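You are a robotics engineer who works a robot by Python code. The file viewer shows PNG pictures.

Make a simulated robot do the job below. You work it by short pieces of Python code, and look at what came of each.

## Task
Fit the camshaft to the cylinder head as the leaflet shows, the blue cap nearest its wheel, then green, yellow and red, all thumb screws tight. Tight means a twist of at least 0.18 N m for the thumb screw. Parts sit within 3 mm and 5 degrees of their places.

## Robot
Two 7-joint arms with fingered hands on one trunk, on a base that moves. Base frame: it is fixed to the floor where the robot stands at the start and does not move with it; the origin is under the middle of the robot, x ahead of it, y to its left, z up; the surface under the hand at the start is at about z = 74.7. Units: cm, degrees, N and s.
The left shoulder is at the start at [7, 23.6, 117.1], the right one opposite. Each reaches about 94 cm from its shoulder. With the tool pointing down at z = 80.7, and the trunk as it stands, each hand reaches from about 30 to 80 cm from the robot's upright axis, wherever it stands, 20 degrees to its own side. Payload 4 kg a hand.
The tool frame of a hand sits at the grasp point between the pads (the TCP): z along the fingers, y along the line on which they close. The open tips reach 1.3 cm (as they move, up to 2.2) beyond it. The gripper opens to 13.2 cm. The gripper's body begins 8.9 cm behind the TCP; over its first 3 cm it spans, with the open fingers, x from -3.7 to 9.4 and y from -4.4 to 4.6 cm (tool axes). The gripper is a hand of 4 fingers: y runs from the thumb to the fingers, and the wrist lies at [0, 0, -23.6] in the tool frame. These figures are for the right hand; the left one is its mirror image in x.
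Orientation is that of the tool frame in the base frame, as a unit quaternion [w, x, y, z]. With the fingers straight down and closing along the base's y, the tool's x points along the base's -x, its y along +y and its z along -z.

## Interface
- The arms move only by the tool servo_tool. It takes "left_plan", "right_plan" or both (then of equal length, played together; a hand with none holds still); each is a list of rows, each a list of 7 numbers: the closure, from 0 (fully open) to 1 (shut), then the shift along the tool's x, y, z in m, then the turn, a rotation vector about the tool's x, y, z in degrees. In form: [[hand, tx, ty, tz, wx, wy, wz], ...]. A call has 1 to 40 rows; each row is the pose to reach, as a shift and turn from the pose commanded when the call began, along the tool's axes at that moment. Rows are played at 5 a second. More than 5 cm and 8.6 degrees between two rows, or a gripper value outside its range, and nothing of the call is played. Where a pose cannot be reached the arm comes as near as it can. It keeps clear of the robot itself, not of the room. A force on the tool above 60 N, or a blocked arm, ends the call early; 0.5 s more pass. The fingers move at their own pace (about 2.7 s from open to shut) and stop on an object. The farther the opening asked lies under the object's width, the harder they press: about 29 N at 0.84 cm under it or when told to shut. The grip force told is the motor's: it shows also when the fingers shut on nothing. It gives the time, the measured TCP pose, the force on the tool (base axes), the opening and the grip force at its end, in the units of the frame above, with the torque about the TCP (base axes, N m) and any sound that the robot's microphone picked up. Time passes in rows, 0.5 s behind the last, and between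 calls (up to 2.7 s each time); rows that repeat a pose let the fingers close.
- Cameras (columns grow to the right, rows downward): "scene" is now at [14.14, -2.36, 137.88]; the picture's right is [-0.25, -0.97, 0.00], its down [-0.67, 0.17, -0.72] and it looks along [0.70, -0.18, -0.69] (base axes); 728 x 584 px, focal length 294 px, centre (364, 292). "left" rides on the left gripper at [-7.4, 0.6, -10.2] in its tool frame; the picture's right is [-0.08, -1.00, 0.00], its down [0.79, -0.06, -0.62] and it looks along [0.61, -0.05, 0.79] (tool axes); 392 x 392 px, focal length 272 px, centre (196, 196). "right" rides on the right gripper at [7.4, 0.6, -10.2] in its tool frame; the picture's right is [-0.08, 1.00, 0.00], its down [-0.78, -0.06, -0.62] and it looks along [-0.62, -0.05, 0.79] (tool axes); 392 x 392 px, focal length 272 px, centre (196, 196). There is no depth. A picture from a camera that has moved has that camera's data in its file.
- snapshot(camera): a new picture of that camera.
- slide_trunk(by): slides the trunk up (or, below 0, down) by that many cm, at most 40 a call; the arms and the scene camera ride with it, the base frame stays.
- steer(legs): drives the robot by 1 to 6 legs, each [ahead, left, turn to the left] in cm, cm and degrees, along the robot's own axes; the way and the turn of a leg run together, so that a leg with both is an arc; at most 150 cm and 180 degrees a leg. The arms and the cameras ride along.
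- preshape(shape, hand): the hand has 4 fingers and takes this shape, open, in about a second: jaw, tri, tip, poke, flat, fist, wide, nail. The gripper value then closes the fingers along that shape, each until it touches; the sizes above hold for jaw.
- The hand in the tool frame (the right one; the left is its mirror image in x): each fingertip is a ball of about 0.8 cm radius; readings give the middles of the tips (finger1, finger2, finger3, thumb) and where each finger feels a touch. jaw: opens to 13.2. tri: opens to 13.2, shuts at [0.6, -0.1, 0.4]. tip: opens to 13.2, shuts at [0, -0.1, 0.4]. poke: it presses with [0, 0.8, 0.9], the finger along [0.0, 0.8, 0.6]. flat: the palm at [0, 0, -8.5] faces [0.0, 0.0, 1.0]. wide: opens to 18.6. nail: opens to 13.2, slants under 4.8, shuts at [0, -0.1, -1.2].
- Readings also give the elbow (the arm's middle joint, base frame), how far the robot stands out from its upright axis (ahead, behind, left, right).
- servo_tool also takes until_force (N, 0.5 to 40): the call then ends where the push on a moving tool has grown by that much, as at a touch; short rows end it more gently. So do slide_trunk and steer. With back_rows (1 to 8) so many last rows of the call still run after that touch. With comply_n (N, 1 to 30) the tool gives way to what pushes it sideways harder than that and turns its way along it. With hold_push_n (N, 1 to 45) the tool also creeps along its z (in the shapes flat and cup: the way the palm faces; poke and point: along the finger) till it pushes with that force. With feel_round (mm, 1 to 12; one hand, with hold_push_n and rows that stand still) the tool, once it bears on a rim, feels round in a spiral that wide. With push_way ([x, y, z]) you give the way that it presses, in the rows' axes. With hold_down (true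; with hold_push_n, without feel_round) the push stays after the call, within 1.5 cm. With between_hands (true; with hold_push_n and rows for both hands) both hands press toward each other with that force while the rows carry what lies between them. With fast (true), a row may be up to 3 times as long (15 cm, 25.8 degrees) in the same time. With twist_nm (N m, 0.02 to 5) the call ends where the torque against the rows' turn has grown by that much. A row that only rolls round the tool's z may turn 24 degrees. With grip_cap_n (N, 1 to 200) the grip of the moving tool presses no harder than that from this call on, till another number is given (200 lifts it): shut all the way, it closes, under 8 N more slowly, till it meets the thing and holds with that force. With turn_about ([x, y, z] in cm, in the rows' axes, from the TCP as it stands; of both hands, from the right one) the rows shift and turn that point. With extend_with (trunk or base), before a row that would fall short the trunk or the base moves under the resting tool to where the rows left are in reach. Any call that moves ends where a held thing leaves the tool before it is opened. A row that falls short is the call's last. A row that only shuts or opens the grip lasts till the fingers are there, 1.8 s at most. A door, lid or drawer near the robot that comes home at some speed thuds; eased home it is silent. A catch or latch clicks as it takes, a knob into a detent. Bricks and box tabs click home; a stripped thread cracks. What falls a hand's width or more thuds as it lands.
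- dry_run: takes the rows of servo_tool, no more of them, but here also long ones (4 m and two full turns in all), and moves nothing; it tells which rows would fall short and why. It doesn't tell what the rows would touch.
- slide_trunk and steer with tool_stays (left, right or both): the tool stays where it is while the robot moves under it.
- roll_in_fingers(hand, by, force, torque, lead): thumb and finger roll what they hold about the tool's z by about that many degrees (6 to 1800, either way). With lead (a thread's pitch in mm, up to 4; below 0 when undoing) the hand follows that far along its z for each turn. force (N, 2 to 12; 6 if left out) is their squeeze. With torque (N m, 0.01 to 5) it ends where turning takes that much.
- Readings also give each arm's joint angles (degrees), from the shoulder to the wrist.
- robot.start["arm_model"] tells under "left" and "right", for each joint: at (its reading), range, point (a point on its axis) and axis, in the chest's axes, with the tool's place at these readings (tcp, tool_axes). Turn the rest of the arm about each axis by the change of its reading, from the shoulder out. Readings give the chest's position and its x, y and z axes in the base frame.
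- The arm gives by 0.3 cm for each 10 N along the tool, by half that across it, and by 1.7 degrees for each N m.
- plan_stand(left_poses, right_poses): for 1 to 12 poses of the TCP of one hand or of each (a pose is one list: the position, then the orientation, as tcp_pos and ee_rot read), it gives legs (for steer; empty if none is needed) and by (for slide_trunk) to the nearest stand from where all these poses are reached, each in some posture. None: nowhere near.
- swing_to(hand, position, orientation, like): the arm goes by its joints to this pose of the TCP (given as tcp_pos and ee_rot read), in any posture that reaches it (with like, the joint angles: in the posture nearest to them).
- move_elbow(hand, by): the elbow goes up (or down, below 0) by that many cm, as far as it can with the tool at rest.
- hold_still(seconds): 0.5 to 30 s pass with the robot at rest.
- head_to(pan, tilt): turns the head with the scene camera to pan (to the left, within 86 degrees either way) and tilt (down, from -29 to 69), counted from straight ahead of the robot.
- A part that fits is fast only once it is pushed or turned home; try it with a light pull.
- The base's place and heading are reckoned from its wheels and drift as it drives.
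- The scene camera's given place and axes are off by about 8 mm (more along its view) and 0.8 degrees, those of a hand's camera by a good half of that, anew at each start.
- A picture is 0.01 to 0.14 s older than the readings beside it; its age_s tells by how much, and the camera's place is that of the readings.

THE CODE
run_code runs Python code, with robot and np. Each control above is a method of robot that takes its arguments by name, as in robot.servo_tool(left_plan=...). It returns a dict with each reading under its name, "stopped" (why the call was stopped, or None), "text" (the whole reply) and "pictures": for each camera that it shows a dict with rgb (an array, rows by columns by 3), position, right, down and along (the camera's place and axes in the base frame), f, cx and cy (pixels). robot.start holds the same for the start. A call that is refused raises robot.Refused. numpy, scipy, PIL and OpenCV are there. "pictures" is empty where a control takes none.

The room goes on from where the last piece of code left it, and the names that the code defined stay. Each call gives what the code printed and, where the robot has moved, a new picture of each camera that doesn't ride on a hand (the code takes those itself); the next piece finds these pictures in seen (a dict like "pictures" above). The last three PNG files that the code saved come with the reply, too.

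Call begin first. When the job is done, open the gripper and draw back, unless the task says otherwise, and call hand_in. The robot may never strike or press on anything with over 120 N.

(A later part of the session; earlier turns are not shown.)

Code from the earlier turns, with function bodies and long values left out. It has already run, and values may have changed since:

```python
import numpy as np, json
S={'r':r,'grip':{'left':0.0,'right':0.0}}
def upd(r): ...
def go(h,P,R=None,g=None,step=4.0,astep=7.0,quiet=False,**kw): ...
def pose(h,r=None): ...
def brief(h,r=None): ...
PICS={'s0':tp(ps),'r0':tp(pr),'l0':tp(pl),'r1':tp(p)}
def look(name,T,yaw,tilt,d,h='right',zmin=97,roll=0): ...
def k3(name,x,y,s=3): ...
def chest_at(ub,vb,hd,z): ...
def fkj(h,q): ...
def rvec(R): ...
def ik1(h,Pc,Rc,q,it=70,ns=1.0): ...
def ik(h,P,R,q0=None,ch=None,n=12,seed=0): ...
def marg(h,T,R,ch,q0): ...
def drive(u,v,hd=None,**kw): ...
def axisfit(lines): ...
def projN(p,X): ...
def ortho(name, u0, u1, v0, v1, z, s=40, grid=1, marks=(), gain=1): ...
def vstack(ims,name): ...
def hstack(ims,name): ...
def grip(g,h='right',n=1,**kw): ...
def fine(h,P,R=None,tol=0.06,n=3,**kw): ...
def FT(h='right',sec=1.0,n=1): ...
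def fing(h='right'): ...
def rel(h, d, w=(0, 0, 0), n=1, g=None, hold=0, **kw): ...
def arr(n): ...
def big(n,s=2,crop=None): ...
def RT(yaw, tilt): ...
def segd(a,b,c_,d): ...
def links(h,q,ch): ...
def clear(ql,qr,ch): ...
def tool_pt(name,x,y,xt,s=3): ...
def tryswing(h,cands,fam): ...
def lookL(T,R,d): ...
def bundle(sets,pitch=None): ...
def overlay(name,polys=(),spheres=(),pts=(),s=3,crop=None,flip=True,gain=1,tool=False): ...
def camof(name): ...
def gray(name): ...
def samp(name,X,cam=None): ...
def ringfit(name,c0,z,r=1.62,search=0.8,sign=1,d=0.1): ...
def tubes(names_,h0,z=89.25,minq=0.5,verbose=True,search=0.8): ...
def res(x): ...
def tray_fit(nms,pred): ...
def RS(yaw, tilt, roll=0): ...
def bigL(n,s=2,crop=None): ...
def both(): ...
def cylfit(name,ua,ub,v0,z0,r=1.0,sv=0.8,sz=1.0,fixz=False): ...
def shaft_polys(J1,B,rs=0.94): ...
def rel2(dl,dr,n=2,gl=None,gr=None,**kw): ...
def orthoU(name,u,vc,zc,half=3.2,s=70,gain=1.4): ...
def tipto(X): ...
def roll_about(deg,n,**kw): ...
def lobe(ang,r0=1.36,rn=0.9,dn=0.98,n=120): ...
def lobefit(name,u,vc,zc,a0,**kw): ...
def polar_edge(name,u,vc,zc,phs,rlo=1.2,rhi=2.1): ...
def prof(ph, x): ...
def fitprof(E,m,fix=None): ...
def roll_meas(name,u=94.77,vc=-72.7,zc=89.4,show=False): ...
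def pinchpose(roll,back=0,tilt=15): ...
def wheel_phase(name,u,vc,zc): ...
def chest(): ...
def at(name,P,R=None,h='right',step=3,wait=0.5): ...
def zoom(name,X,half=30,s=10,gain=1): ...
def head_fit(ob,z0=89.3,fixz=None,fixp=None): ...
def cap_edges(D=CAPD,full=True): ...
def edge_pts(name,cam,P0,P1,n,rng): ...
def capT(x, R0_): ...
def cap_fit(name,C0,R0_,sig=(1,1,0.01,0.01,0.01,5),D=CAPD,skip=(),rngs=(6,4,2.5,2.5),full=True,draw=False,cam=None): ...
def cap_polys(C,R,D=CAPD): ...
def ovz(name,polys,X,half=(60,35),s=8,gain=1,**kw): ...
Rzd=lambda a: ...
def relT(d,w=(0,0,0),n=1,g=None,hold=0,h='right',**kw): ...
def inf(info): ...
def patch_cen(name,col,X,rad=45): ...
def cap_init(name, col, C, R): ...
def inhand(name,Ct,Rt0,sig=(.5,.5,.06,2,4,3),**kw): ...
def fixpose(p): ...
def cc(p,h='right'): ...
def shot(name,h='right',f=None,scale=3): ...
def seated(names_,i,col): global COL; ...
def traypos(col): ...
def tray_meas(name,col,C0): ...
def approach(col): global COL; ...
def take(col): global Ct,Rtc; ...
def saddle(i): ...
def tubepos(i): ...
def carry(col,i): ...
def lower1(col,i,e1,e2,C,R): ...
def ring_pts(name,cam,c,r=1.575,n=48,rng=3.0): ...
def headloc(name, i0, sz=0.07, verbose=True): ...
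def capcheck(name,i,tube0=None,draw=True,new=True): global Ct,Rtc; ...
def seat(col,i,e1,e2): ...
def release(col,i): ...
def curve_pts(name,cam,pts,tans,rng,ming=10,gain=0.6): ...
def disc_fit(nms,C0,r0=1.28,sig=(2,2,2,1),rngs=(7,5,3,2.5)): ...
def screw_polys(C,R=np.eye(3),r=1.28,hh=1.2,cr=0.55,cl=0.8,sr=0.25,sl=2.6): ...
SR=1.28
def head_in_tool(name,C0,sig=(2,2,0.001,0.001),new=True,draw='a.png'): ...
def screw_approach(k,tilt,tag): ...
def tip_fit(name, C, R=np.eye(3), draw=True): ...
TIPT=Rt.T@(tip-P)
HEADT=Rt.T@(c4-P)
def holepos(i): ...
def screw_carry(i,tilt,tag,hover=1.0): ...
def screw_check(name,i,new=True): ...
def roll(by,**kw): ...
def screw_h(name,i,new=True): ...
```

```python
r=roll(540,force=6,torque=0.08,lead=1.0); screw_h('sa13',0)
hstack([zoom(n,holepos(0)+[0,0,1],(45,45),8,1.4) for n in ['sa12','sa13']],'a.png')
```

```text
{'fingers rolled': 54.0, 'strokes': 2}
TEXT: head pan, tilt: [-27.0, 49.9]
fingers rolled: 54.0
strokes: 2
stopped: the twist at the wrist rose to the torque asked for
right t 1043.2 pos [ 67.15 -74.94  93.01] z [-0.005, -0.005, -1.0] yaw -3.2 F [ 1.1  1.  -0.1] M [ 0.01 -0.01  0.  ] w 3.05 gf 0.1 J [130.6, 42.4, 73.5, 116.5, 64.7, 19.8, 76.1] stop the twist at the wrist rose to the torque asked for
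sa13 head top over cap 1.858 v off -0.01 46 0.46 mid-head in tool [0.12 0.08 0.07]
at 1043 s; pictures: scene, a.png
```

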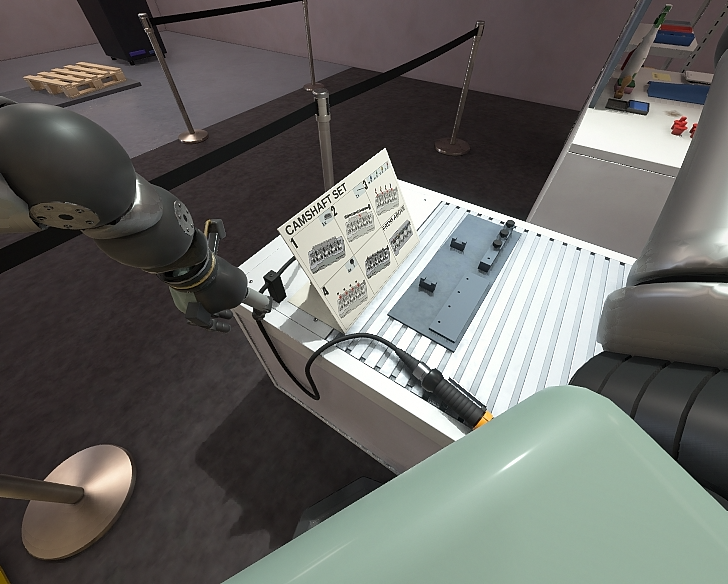

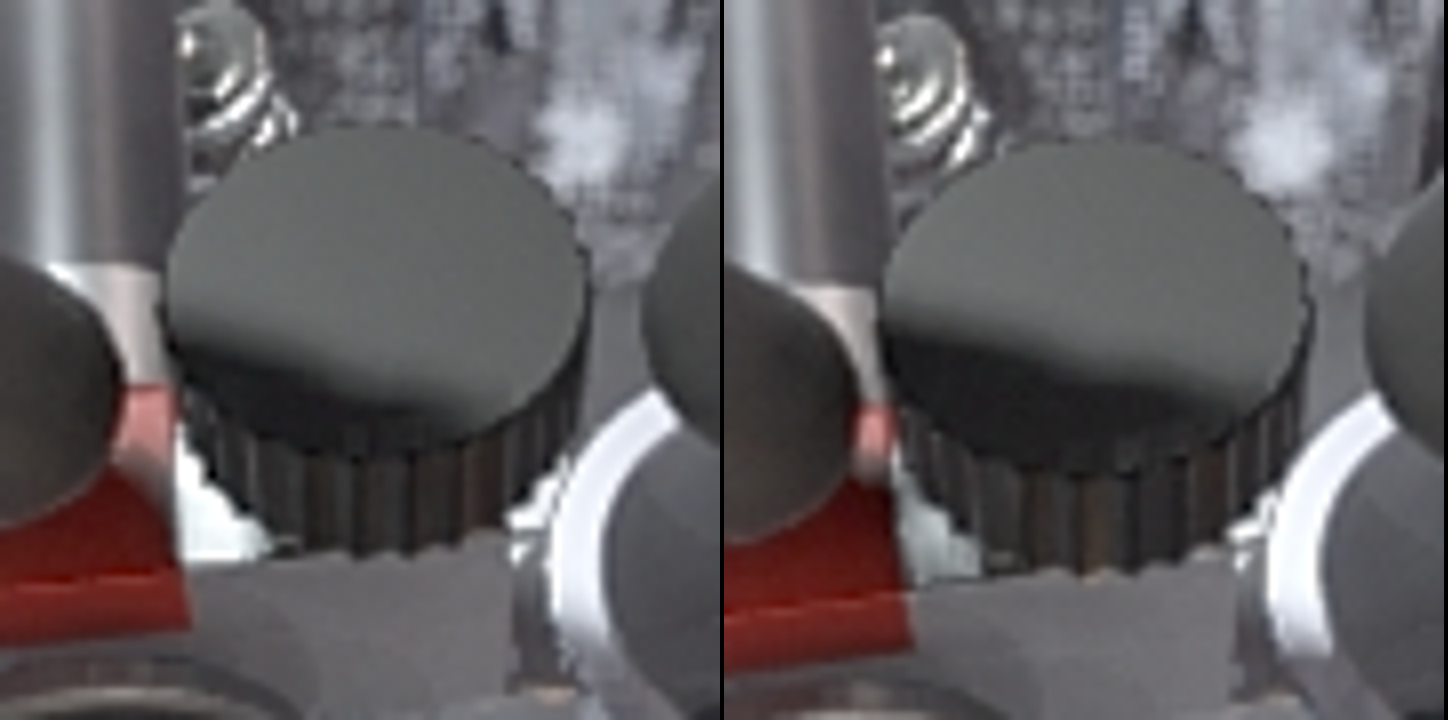

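```python
def centre_on(name,i,tol=0.05):
    c,d=screw_h(name,i); P,Rt=PICS[name]['pose']; e=c-[0,0,0.55]-(P+Rt@np.array([0.06,-0.07,0.42]))
    print('centre by',e.round(2))
    if np.abs(e).max()>tol: rel('right',e,n=1,hold=1)
    return e
def MZ(n=8):
    F_,M_=FT('right',0.5,n); return F_,M_
S['grip']['right']=0.77
centre_on('sa14',0); centre_on('sa14',0,tol=0.08)
F0,M0=MZ(); print('open baseline',F0,M0.round(3).tolist())
grip(1.0,n=3,grip_cap_n=20); brief('right'); fing()
F1,M1=MZ(4); print('gripped',F1,M1.round(3).tolist())
def twist(deg,lim,step=1.5):
    n=int(np.ceil(abs(deg)/step)); rows=[[1.0,0,0,0,0,0,float(deg*k/n)] for k in range(1,n+1)]
    r=upd(robot.servo_tool(right_plan=rows,twist_nm=lim,turn_about=[0.03,-0.06,0])); brief('right')
    if r.get('sound') or r.get('sounds'): print('SOUND',r.get('sound'),r.get('sounds'))
    F_,M_=MZ(); print('   F',F_,'twist held %.3f'%(M_[2]-M0[2])); return M_[2]-M0[2]
tq=twist(18,0.15)
```

```text
sa14 head top over cap 1.864 v off -0.00 46 0.46 mid-head in tool [0.12 0.08 0.06]
centre by [-0.05  0.16  0.36]
right t 1044.0 pos [ 67.02 -74.83  93.33] z [-0.005, -0.005, -1.0] yaw -3.2 F [0.1 0.1 0.2] M [ 0.01 -0.   -0.01] w 3.09 gf 0.0 J [130.6, 41.9, 73.0, 116.9, 65.0, 20.1, 76.0] stop None
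sa14 head top over cap 1.840 v off -0.00 47 0.42 mid-head in tool [-0.02 -0.05  0.47]
centre by [ 0.08  0.01 -0.05]
right t 1044.9 pos [ 67.08 -74.84  93.28] z [-0.005, -0.005, -1.0] yaw -3.2 F [ 0.1  1.  -0.6] M [-0.02 -0.   -0.01] w 3.09 gf 0.1 J [130.6, 42.0, 73.1, 116.7, 65.0, 20.1, 76.2] stop None
open baseline [ 0.01 -0.03  0.04] [0.008, -0.001, -0.001]
right t 1050.6 pos [ 67.05 -74.83  93.24] z [-0.005, -0.005, -1.0] yaw -3.1 F [ 0.   0.4 -0.2] M [ 0.05 -0.02  0.08] w 2.14 gf 20.0 J [130.6, 42.0, 73.2, 116.8, 65.0, 20.0, 76.1] stop None
{'right_gripper_width': 2.14, 'right_grasp_force': 20.0, 'right_fingertips': [[2.31, 8.84, -0.13], [-0.05, 1.69, 0.44], [-2.32, 8.65, -0.02], [-0.01, -1.97, 0.29]], 'right_touch': [None, [-0.02, 1.16, 0.5], None, [0.01, -1.45, 0.31]]}
gripped [-0.07  0.61  0.06] [0.018, 0.008, 0.01]
right t 1056.1 pos [ 67.07 -74.76  93.28] z [-0.004, -0.007, -1.0] yaw -20.5 F [-2.3  1.1 -0.5] M [ 0.03 -0.02  0.14] w 2.13 gf 19.9 J [132.5, 41.4, 73.4, 116.9, 62.8, 20.6, 93.2] stop None
   F [-2.04  0.97 -0.15] twist held 0.141
at 1060 s; pictures: scene
```

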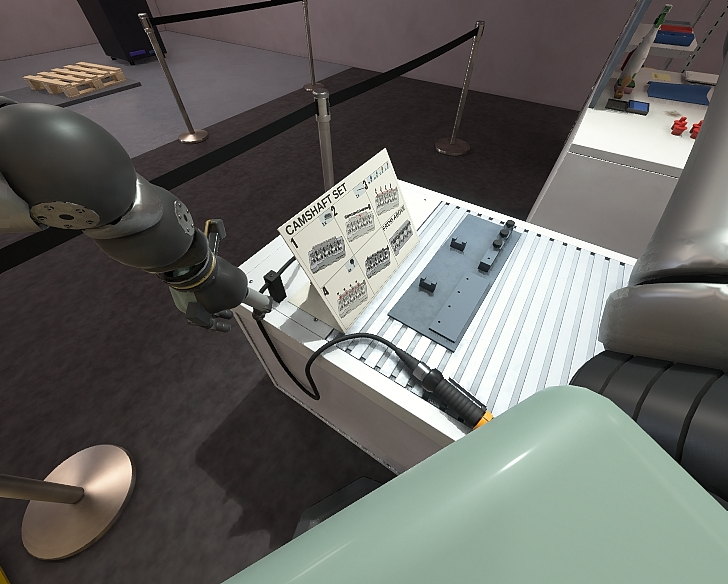

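```python
tq=twist(9,0.12); fing()
if tq<0.24: tq=twist(7.5,max(0.05,0.27-tq)); fing()
shot('sa15'); big('sa15',2).save('a.png')
```

```text
right t 1061.6 pos [ 67.08 -74.78  93.31] z [-0.001, -0.004, -1.0] yaw -29.8 F [-1.9  1.6  0.5] M [ 0.03 -0.03  0.14] w 2.09 gf 20.2 J [133.7, 41.2, 73.2, 117.1, 61.8, 20.9, 102.0] stop None
   F [-2.16  1.11 -0.08] twist held 0.154
{'right_gripper_width': 2.09, 'right_grasp_force': 19.7, 'right_fingertips': [[2.34, 8.13, 0.21], [-0.05, 1.69, 0.44], [-2.35, 7.88, 0.32], [-0.01, -1.97, 0.29]], 'right_touch': [None, [-0.1, 1.17, 0.42], None, [0.18, -1.41, 0.26]]}
right t 1067.1 pos [ 67.08 -74.78  93.29] z [-0.001, -0.006, -1.0] yaw -37.3 F [-1.4  0.7 -0.2] M [ 0.06 -0.01  0.21] w 2.09 gf 19.8 J [134.4, 40.9, 73.4, 117.2, 60.7, 21.0, 109.2] stop None
   F [-1.97  1.4   0.13] twist held 0.177
{'right_gripper_width': 2.09, 'right_grasp_force': 20.0, 'right_fingertips': [[2.31, 7.77, 0.41], [-0.05, 1.69, 0.44], [-2.35, 7.88, 0.32], [-0.01, -1.97, 0.29]], 'right_touch': [None, [-0.1, 1.2, 0.57], None, [0.13, -1.35, 0.26]]}
at 1071 s; pictures: scene, a.png
```

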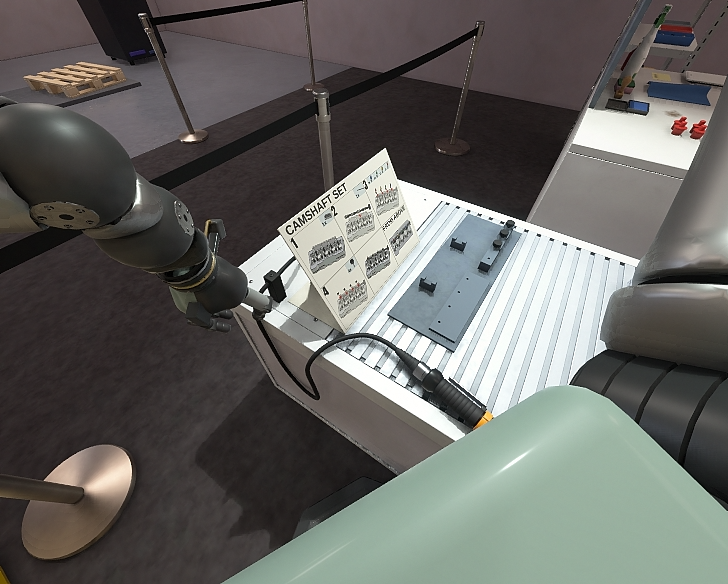

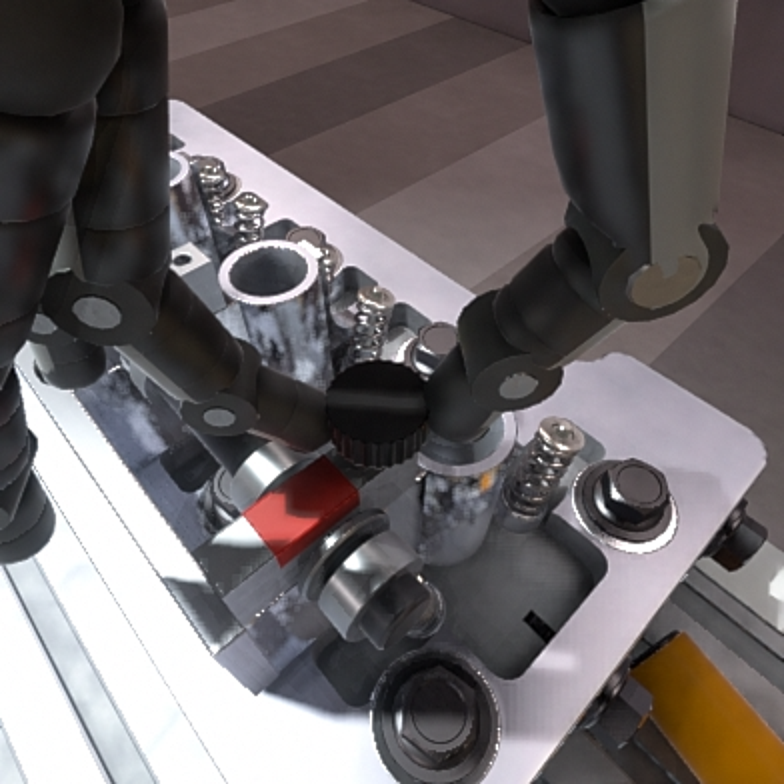

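```python
def unwind(deg):
    grip(0.74,n=2); n=int(np.ceil(abs(deg)/7))
    r=upd(robot.servo_tool(right_plan=[[0.74,0,0,0,0,0,float(-deg*k/n)] for k in range(1,n+1)],turn_about=[0.03,-0.06,0],until_force=5)); brief('right')
unwind(62)
centre_on('sa16',0,tol=0.07)
F0,M0=MZ(); print('open baseline',F0,M0.round(3).tolist())
grip(1.0,n=3,grip_cap_n=22); shot('sa17')
tq=twist(24,0.26); shot('sa18')
hstack([big(n,7,(150,170,230,250)).point(lambda v:255*(v/255)**0.55) for n in ['sa17','sa18']],'a.png')
```

```text
right t 1075.1 pos [ 67.04 -74.89  93.36] z [0.002, -0.004, -1.0] yaw 24.4 F [ 0.3 -0.4  0.3] M [ 0.    0.02 -0.01] w 3.42 gf 0.0 J [127.8, 42.9, 73.0, 116.6, 68.1, 18.8, 48.9] stop None
sa16 head top over cap 1.821 v off -0.06 46 0.65 mid-head in tool [ 0.03 -0.13  0.33]
centre by [ 0.05 -0.04  0.09]
right t 1075.7 pos [ 67.15 -74.68  93.49] z [-0.001, -0.006, -1.0] yaw 24.3 F [ 0.2  1.9 -0.2] M [-0.02  0.01  0.01] w 3.42 gf 0.1 J [127.8, 42.6, 73.0, 116.5, 68.1, 19.1, 49.2] stop None
open baseline [-0.   -0.06 -0.11] [-0.002, 0.004, -0.004]
right t 1086.0 pos [ 67.11 -74.8   93.3 ] z [-0.007, -0.005, -1.0] yaw 1.0 F [-2.8  0.7  0. ] M [0.07 0.   0.2 ] w 2.19 gf 22.4 J [130.2, 42.1, 73.2, 116.5, 65.3, 20.1, 72.3] stop None
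   F [-2.58  0.4   0.05] twist held 0.228
at 1090 s; pictures: scene, a.png
```

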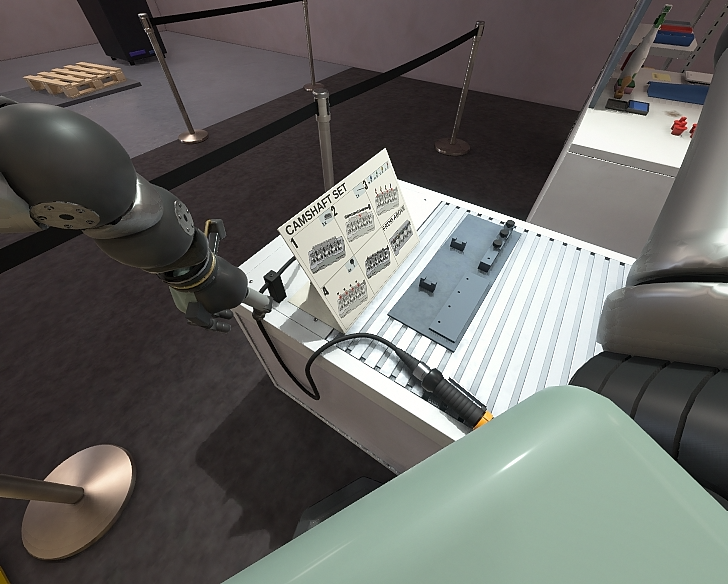

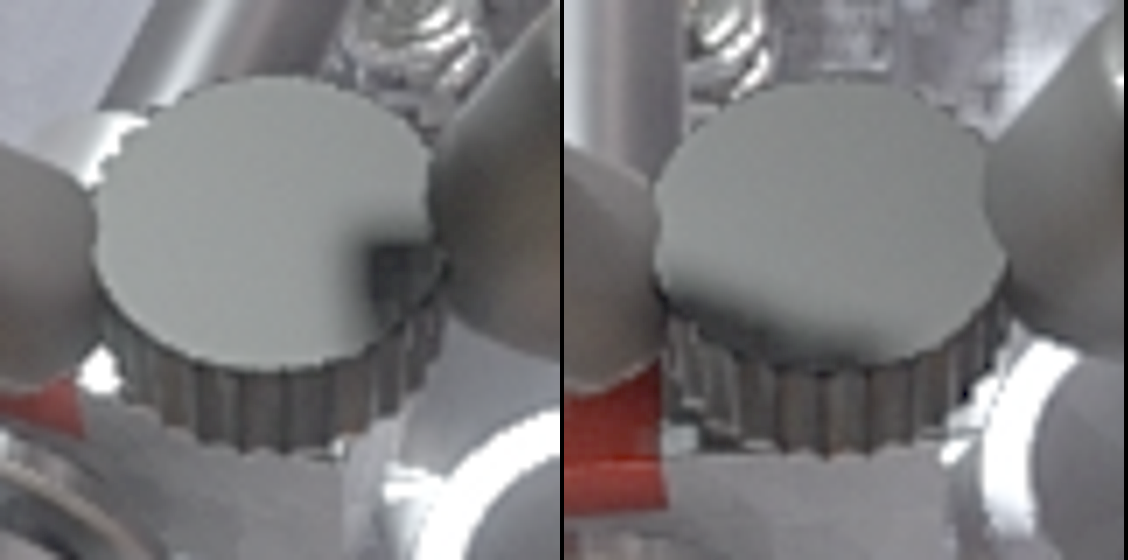

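```python
tq=twist(15,0.08); shot('sa19'); fing()
hstack([big(n,7,(150,170,230,250)).point(lambda v:255*(v/255)**0.55) for n in ['sa18','sa19']],'a.png')
print([k for k in S['r'].keys()])
```

```text
right t 1092.5 pos [ 67.2  -74.8   93.39] z [-0.002, -0.001, -1.0] yaw -14.3 F [-0.3  0.3 -0.3] M [ 0.05 -0.01  0.32] w 2.18 gf 22.0 J [132.2, 41.9, 73.0, 116.5, 63.8, 20.7, 87.0] stop None
   F [-2.21  1.07 -0.03] twist held 0.271
{'right_gripper_width': 2.18, 'right_grasp_force': 21.9, 'right_fingertips': [[2.24, 8.73, -0.05], [0.03, 1.72, 0.5], [-2.27, 8.2, 0.22], [-0.01, -1.94, 0.25]], 'right_touch': [None, [-0.06, 1.31, 0.54], None, [0.0, -1.27, 0.38]]}
['stopped', 'text', 'time', 'left_tcp_pos', 'left_ee_rot', 'left_wrist_force', 'left_mean force', 'left_moment', 'left_gripper_width', 'left_grasp_force', 'left_shape', 'left_fingertips', 'left_joint angles', 'left_elbow', 'right_tcp_pos', 'right_ee_rot', 'right_wrist_force', 'right_mean force', 'right_moment', 'right_gripper_width', 'right_grasp_force', 'right_shape', 'right_fingertips', 'right_touch', 'right_joint angles', 'right_elbow', 'trunk travel left (down, up)', 'robot x, y, heading', 'stands out', 'chest position', 'chest axes', 'head pan, tilt', 'pictures']
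at 1097 s; pictures: scene, a.png
```

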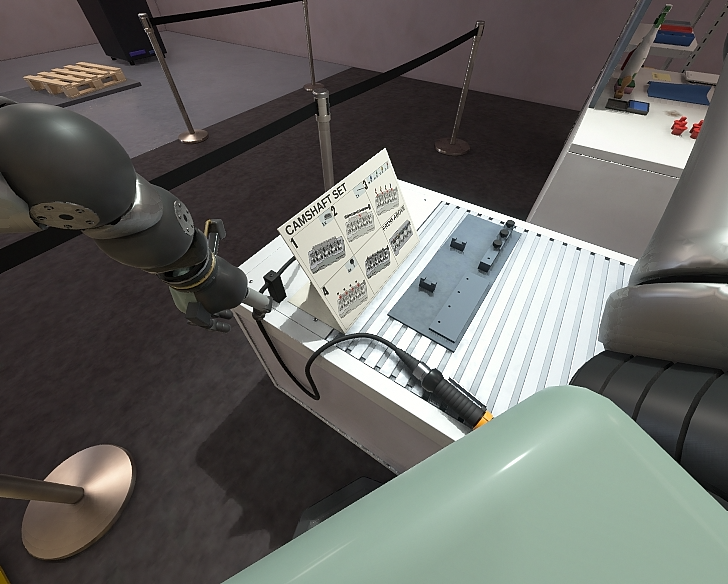

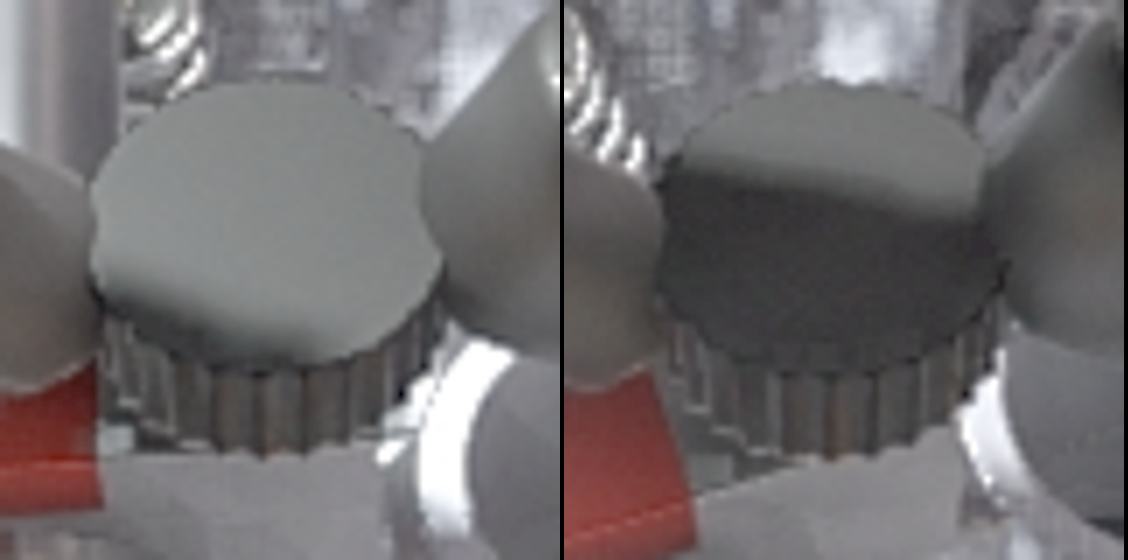

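```python
def let_go():
    grip(0.68,n=2); r=rel('right',[0,0,6.5],n=5,hold=1,until_force=4); assert not r['stopped']
def to_holder(tilt):
    p,_=pose('right'); go('right',[max(p[0],84),-55,101],RT(0,tilt),step=3,quiet=True); go('right',[92,-38,94],RT(0,tilt),step=3,quiet=True)
let_go(); to_holder(10)
c,d=screw_approach(1,10,'sb')
```

```text
right t 1101.4 pos [ 67.32 -74.95  99.74] z [-0.005, -0.003, -1.0] yaw -14.8 F [-0.8 -0.4 -0.9] M [ 0.02 -0.03 -0.01] w 4.36 gf 0.1 J [135.6, 37.1, 63.9, 115.0, 69.0, 28.9, 89.5] stop None
right t 1108.9 pos [ 97.33 -31.39  82.77] z [0.175, -0.001, -0.985] yaw 0.2 F [-0.  -0.4  0.2] M [-0.01  0.01 -0.02] w 4.36 gf 0.2 J [103.6, 24.8, 125.3, 58.5, 49.3, 26.0, 147.7] stop None
sb0 head [ 97.55 -31.39  80.84   1.28] 46 0.27 mid-head in tool [0.18 0.03 2.59]
right t 1109.4 pos [ 97.56 -31.28  83.04] z [0.175, -0.001, -0.985] yaw 0.2 F [0.4 0.2 0.2] M [0.01 0.04 0.04] w 4.36 gf 0.1 J [103.5, 25.2, 125.6, 57.5, 49.2, 26.5, 148.0] stop None
right t 1111.0 pos [ 97.52 -31.4   80.83] z [0.175, -0.001, -0.985] yaw 0.2 F [-0.5  0.1  0.5] M [ 0.01 -0.01  0.02] w 4.36 gf 0.0 J [100.9, 26.0, 127.3, 56.1, 48.0, 25.6, 148.1] stop None
sb1 head [ 97.64 -31.41  80.84   1.28] 48 0.15 mid-head in tool [-0.04 -0.05  0.55]
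left to go [ 0.05  0.02 -0.1 ]
at 1111 s; pictures: scene, a.png
```

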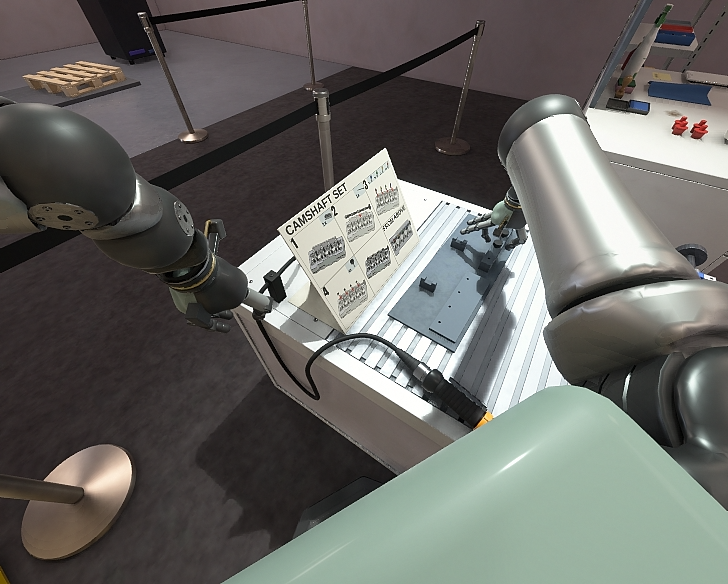

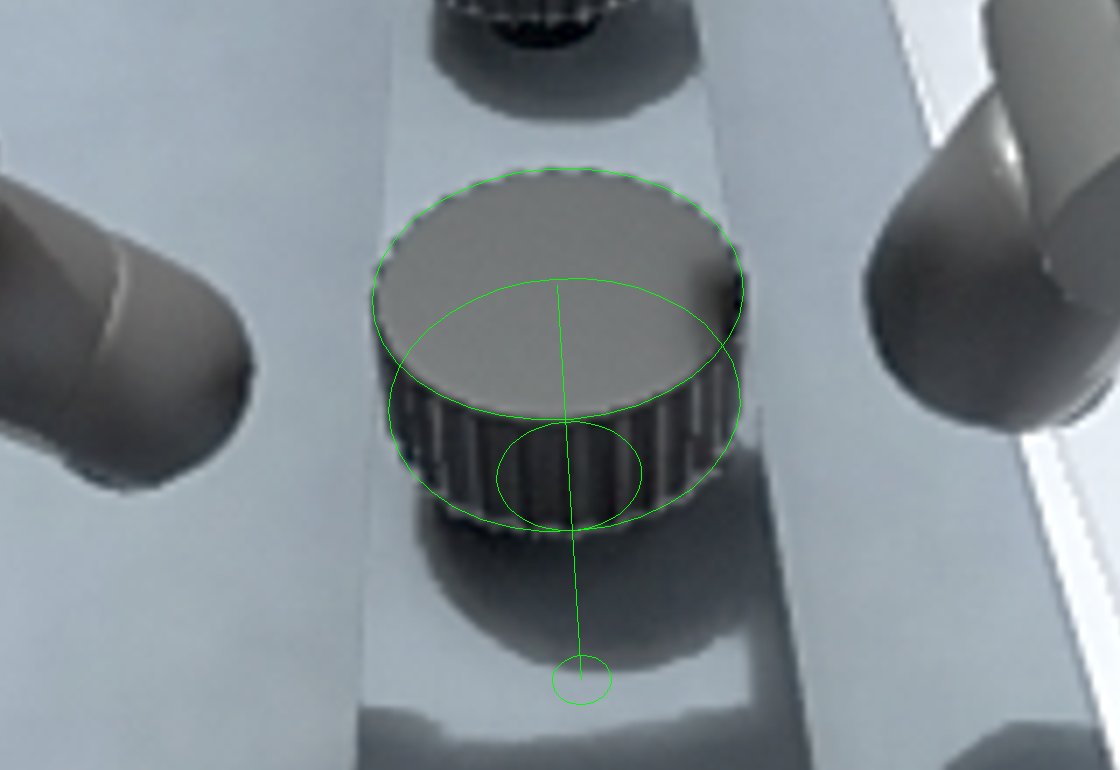

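```python
def screw_take(tag,c,d):
    global TIPT,HEADT
    if np.abs(d).max()>0.07: rel('right',d*0.8,n=1,hold=1)
    grip(1.0,n=2,grip_cap_n=10); fing(); t=S['r'].get('right_touch'); assert t and t[1] and t[3]
    shot(tag+'2')
    r=rel('right',[0,0,1.5],n=5,hold=1,until_force=4); assert not r['stopped']
    r=rel('right',[0,0,3.0],n=6,hold=1,until_force=4); assert not r['stopped']
    c2,P2,R2=head_in_tool(tag+'2',c,new=False,draw=None); Ht=R2.T@(c2-P2)
    shot(tag+'4'); P,Rt=PICS[tag+'4']['pose']
    c4,P,Rt=head_in_tool(tag+'4',P+Rt@Ht,new=False,draw=None)
    tip,pts=tip_fit(tag+'4',c4); TIPT=Rt.T@(tip-P); HEADT=Rt.T@(c4-P); print('tip in tool',TIPT,'head',HEADT,'tip-head',tip-c4); fing()
    ovz(tag+'4',screw_polys(c4,hh=1.1,cl=.85,sr=0.28,sl=2.7),c4-[0,0,2.5],(45,60),8,gain=1.3).save('a.png')
screw_take('sb',c,d)
```

```text
right t 1111.4 pos [ 97.53 -31.41  80.84] z [0.175, -0.001, -0.985] yaw 0.2 F [-0.5  0.6  0. ] M [ 0.01  0.02 -0.02] w 4.36 gf 0.0 J [101.0, 26.0, 127.3, 56.1, 48.0, 25.6, 148.1] stop None
{'right_gripper_width': 2.33, 'right_grasp_force': 10.1, 'right_fingertips': [[2.3, 8.35, 0.11], [0.02, 1.64, 0.59], [-2.29, 8.82, -0.13], [0.05, -2.03, 0.26]], 'right_touch': [None, [-0.08, 1.24, 0.46], None, [-0.02, -1.44, 0.26]]}
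right t 1115.6 pos [ 97.6  -31.33  82.26] z [0.176, -0.001, -0.984] yaw 0.2 F [1.  0.6 0. ] M [-0.01  0.    0.01] w 2.33 gf 10.1 J [102.8, 25.6, 126.3, 56.9, 48.7, 26.5, 147.9] stop None
right t 1117.3 pos [ 97.54 -31.32  85.35] z [0.176, -0.001, -0.984] yaw 0.2 F [-0.8  0.3 -0.6] M [-0.04  0.01 -0.01] w 2.33 gf 10.2 J [106.4, 24.6, 124.2, 59.0, 50.0, 28.0, 147.3] stop None
sb2 head [ 97.69 -31.51  80.84   1.28] 45 0.25 mid-head in tool [-0.09 -0.15  0.57]
sb4 head [ 97.73 -31.45  85.28   1.28] 41 0.26 mid-head in tool [-0.1  -0.15  0.58]
sb4 tip off (near,side,r) [0.05 0.05 0.29] 23 res 0.06
tip in tool [ 0.66 -0.09  4.6 ] head [-0.2  -0.15  0.03] tip-head [-0.05  0.05 -4.65]
{'right_gripper_width': 2.33, 'right_grasp_force': 10.2, 'right_fingertips': [[2.3, 7.84, 0.26], [0.02, 1.64, 0.59], [-2.23, 8.9, -0.06], [0.05, -2.03, 0.26]], 'right_touch': [None, [-0.18, 1.23, 0.45], None, [-0.01, -1.4, 0.3]]}
at 1117 s; pictures: scene, a.png
```

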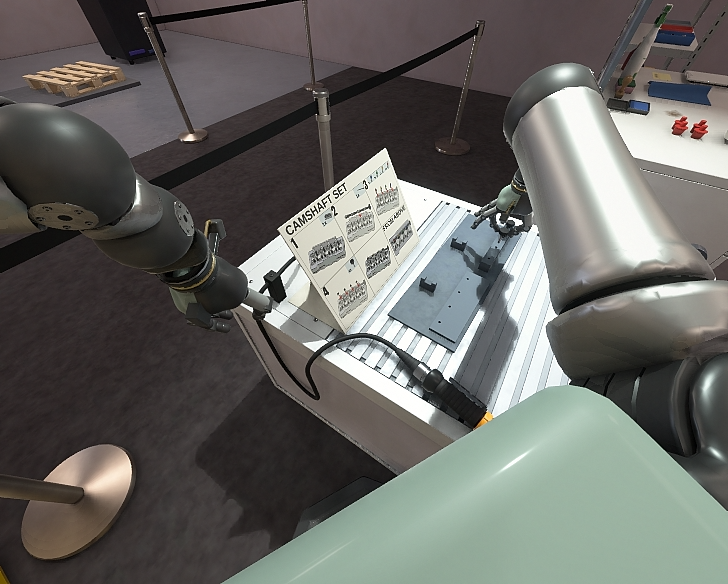

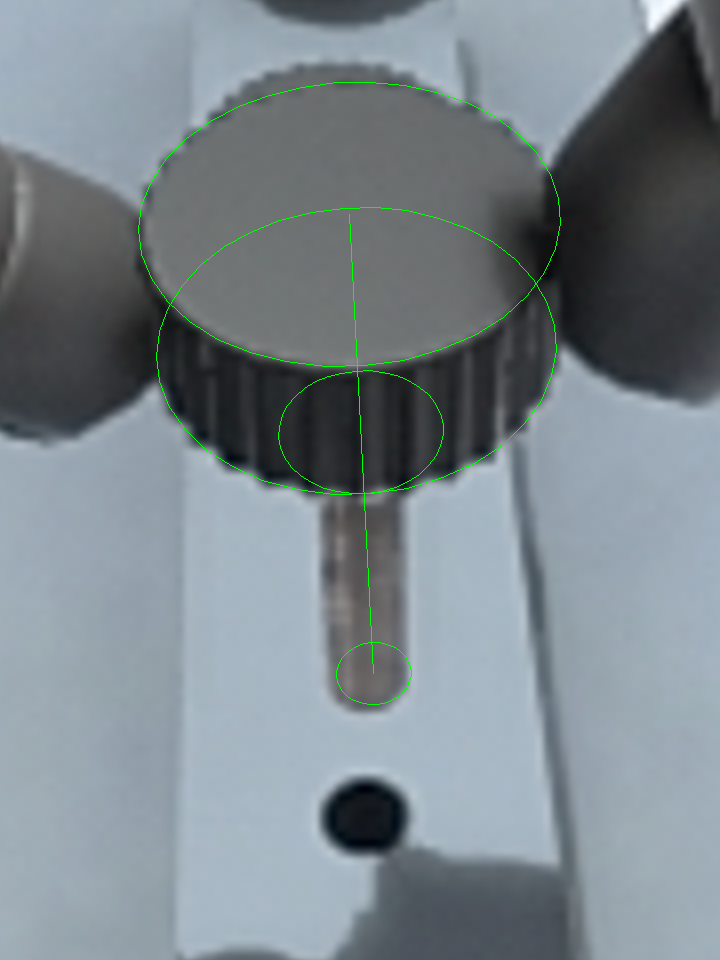

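```python
screw_carry(1,10,'sb'); H0,Hf,tip=screw_check('sb5',1)
```

```text
right t 1125.0 pos [ 76.9  -74.52  96.98] z [0.173, 0.002, -0.985] yaw -0.2 F [0.  0.4 0.3] M [-0.03  0.01 -0.02] w 2.24 gf 9.8 J [136.8, 40.2, 72.6, 105.8, 65.6, 18.0, 83.4] stop None
sb5 head offset [-0.15  0.03 -0.03 -0.09] [0, 48, 22, 46] rms 0.19
   head moved in tool [-0.  0.  0.] hole fit-model [ 0.04 -0.06] r 0.34 q 0.75 to go (model hole) [ 0.1   0.   -0.71] (fit) [ 0.14 -0.06]
at 1125 s; pictures: scene, chk.png
```

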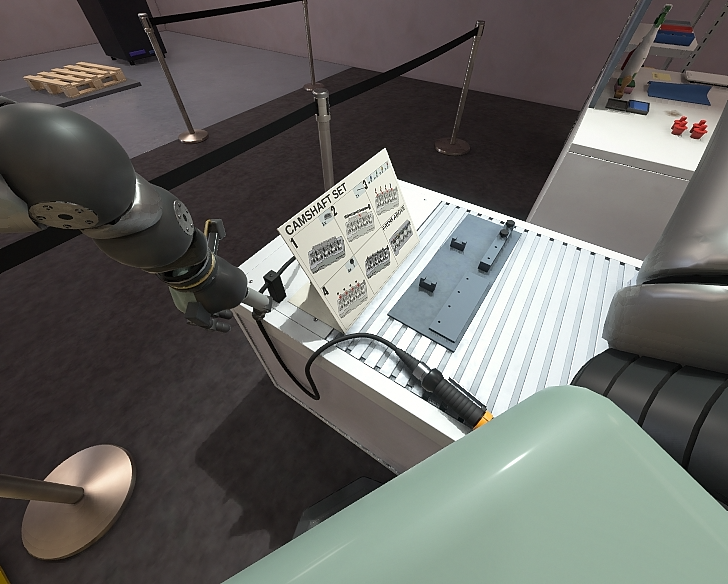

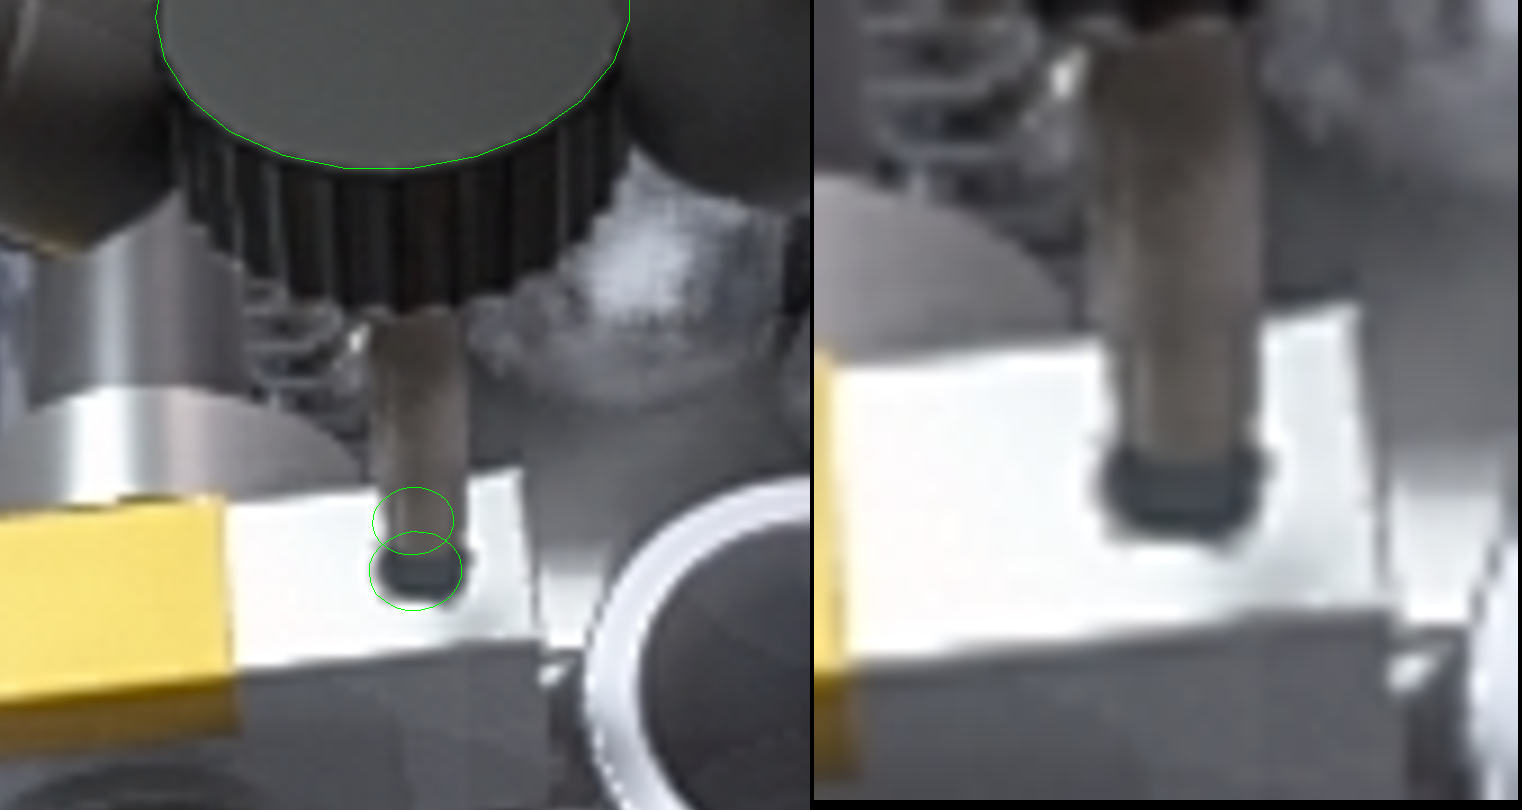

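```python
def retip(name):
    global TIPT
    P,Rt=PICS[name]['pose']; C=P+Rt@HEADT; t0=P+Rt@TIPT
    tip,_=tip_fit(name,C); dv=tip[1]-t0[1]; t0[1]=tip[1]; TIPT=Rt.T@(t0-P); print('tip v moved %.2f'%dv,'(u fit says %.2f)'%(tip[0]-t0[0])); return t0
tip=retip('sb5'); e=Hf-tip; print(e)
rel('right',[e[0],e[1],0],n=1,hold=1)
r=rel('right',[0,0,e[2]+0.3],n=4,hold=1,until_force=1.8)
H0,Hf,tip=screw_check('sb6',1)
```

```text
sb5 tip off (near,side,r) [ 0.07 -0.01  0.29] 21 res 0.15
tip v moved -0.08 (u fit says -0.00)
[ 0.14  0.02 -0.71]
right t 1126.2 pos [ 77.18 -74.32  96.9 ] z [0.173, 0.002, -0.985] yaw -0.2 F [-0.3 -0.1  0.3] M [-0.02 -0.04  0.  ] w 2.24 gf 10.0 J [136.7, 40.2, 73.0, 105.6, 65.5, 18.0, 83.7] stop None
right t 1127.4 pos [ 77.21 -74.43  96.61] z [0.173, 0.002, -0.985] yaw -0.2 F [ 0.8 -0.3 -0.7] M [-0.   -0.02  0.01] w 2.24 gf 10.0 J [136.5, 40.5, 73.4, 105.4, 65.2, 17.7, 83.7] stop None
sb6 head offset [-0.14  0.05 -0.01 -0.04] [0, 48, 21, 48] rms 0.15
   head moved in tool [ 0. -0. -0.] hole fit-model [ 0.03 -0.06] r 0.35 q 0.71 to go (model hole) [-0.14  0.01 -0.34] (fit) [-0.11 -0.05]
at 1127 s; pictures: scene, chk.png
```

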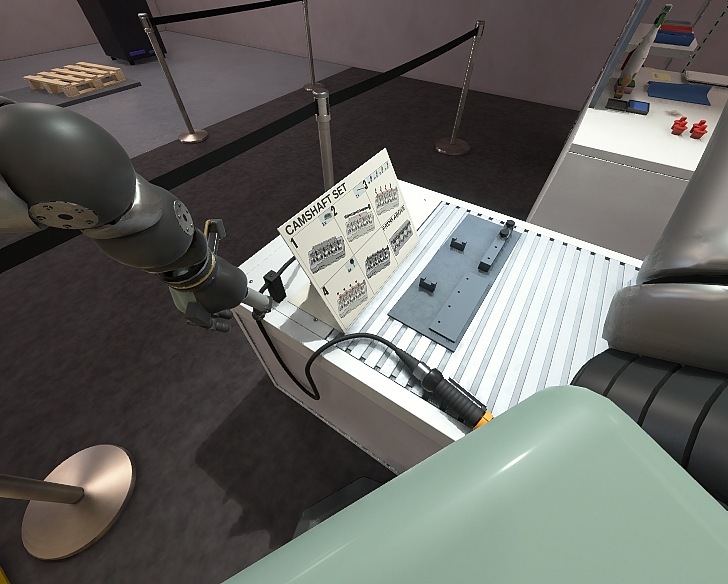

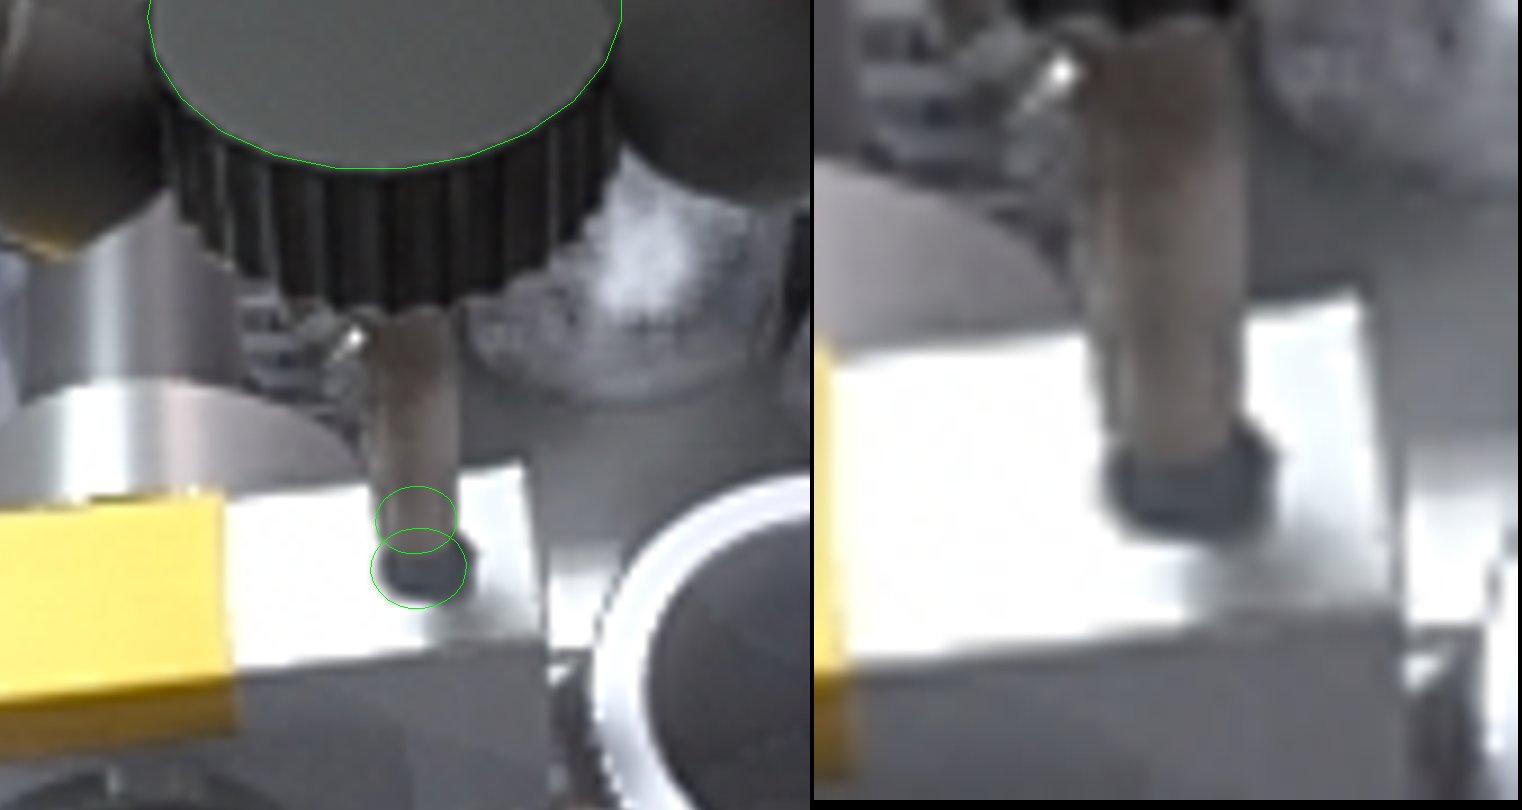

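```python
HOFF={0:(0.04,-0.06),1:(0.035,-0.06)}
def servo_in(tag,i,H0,tip):
    for k in range(6):
        e=H0+np.r_[HOFF[i],0]-tip
        if np.abs(e[:2]).max()<0.055: break
        rel('right',[0.65*e[0],0.65*e[1],0],n=1,hold=1)
        H0,Hf,tip=screw_check(tag+'7',i)
    r=rel('right',[0,0,e[2]-0.5],n=8,hold=1,until_force=2.0); print(FT())
    H0,Hf,tip=screw_check(tag+'8',i); return r,H0,tip
r,H0,tip=servo_in('sb',1,H0,tip)
```

```text
right t 1128.1 pos [ 77.13 -74.53  96.58] z [0.173, 0.002, -0.985] yaw -0.2 F [ 0.1 -0.2 -0.3] M [-0.01  0.01 -0.05] w 2.24 gf 10.0 J [136.6, 40.6, 73.3, 105.6, 65.2, 17.6, 83.5] stop None
sb7 head offset [-0.16  0.03  0.04 -0.05] [0, 48, 23, 46] rms 0.17
   head moved in tool [-0.  0.  0.] hole fit-model [ 0.05 -0.06] r 0.36 q 0.68 to go (model hole) [-0.06  0.06 -0.28] (fit) [-0.  0.]
right t 1130.1 pos [ 77.18 -74.4   95.8 ] z [0.173, 0.002, -0.985] yaw -0.2 F [ 0.   0.1 -0.4] M [-0.02 -0.    0.  ] w 2.24 gf 10.3 J [136.1, 41.0, 74.3, 105.8, 64.6, 16.9, 83.3] stop None
(array([ 0.1 ,  0.03, -0.48]), array([ 0.03,  0.  , -0.01]))
sb8 head offset [-0.15  0.05 -0.   -0.06] [0, 46, 32, 48] rms 0.20
   head moved in tool [ 0.    0.01 -0.  ] hole fit-model [-0.02 -0.05] r 0.35 q 0.68 to go (model hole) [-0.09  0.01  0.45] (fit) [-0.11 -0.03]
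at 1131 s; pictures: scene, chk.png
```

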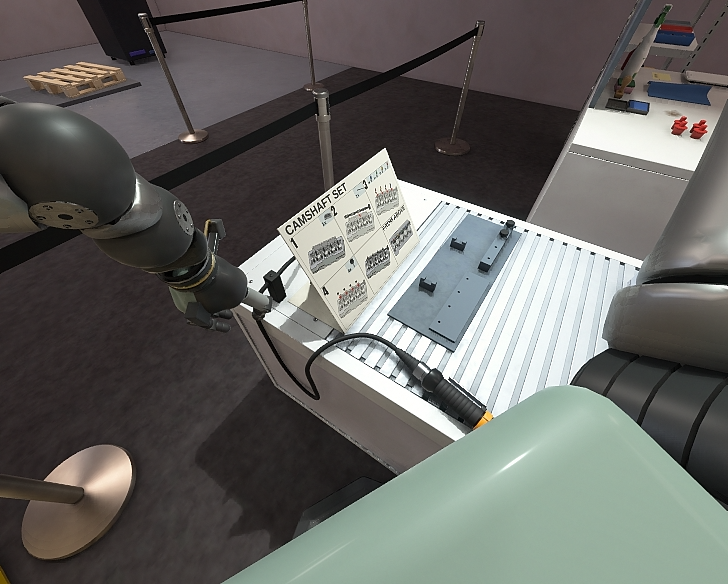

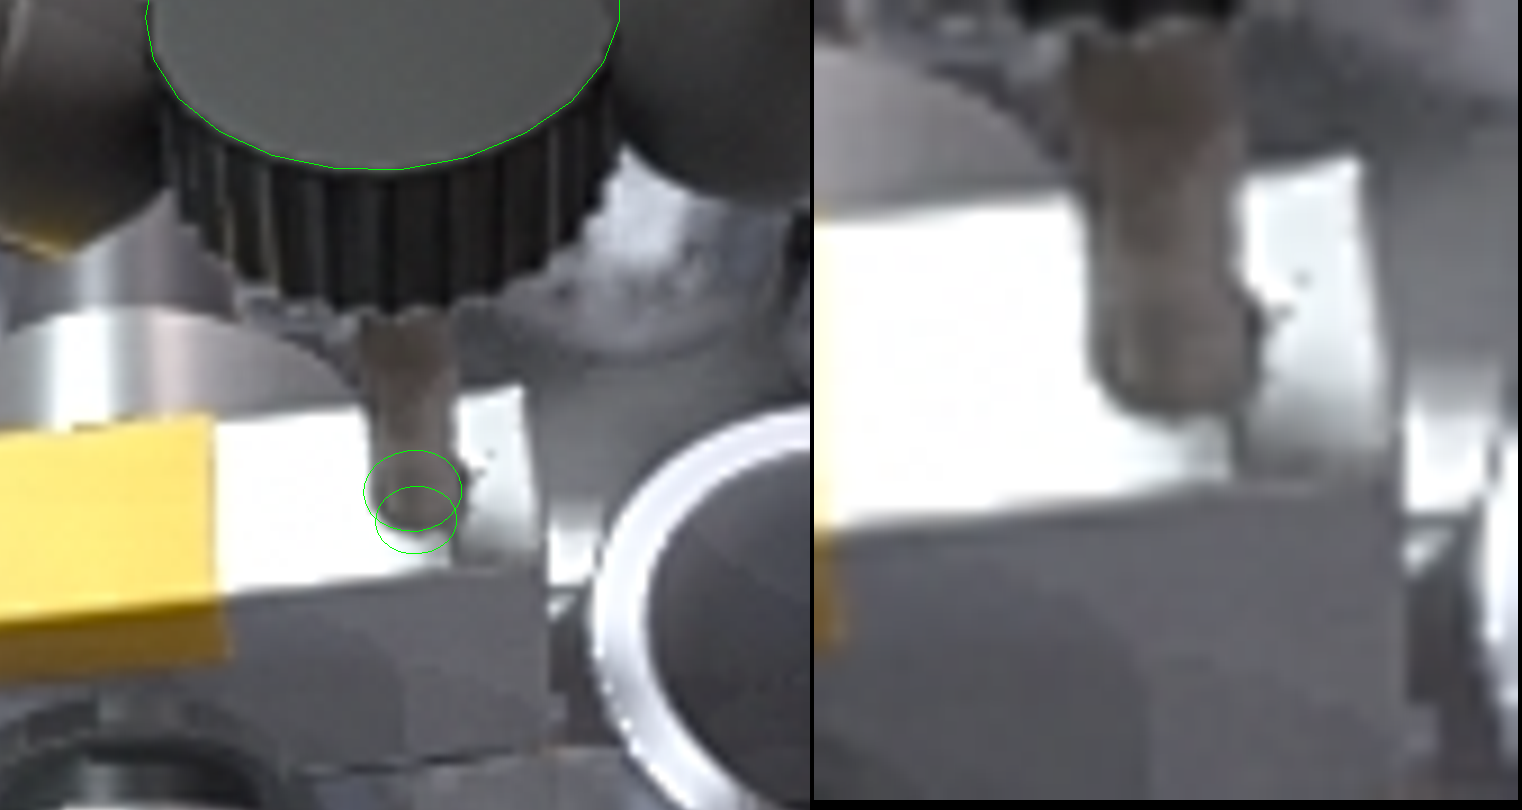

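```python
r=rel('right',[-0.02,-0.03,-2.15],n=15,hold=1,until_force=2.5); print(FT())
screw_h('sb9',1); fing(); zoom('sb9',holepos(1)+[0,0,1],(60,50),8,1.4).save('a.png')
```

```text
right t 1135.1 pos [ 77.07 -74.6   93.73] z [0.173, 0.002, -0.985] yaw -0.2 F [ 0.4  1.3 -0.4] M [0.   0.01 0.01] w 2.24 gf 9.8 J [135.1, 42.7, 76.8, 105.8, 63.0, 14.7, 82.6] stop None
(array([0.85, 1.64, 0.1 ]), array([ 0.04, -0.04,  0.02]))
sb9 head top over cap 2.277 v off -0.05 46 0.29 mid-head in tool [ 0.03 -0.11  0.39]
{'right_gripper_width': 2.23, 'right_grasp_force': 10.3, 'right_fingertips': [[2.3, 7.84, 0.26], [0.02, 1.64, 0.59], [-2.23, 8.9, -0.06], [0.05, -2.03, 0.26]], 'right_touch': [None, [-0.07, 1.15, 0.5], None, [-0.04, -1.48, 0.26]]}
at 1136 s; pictures: scene, a.png
```

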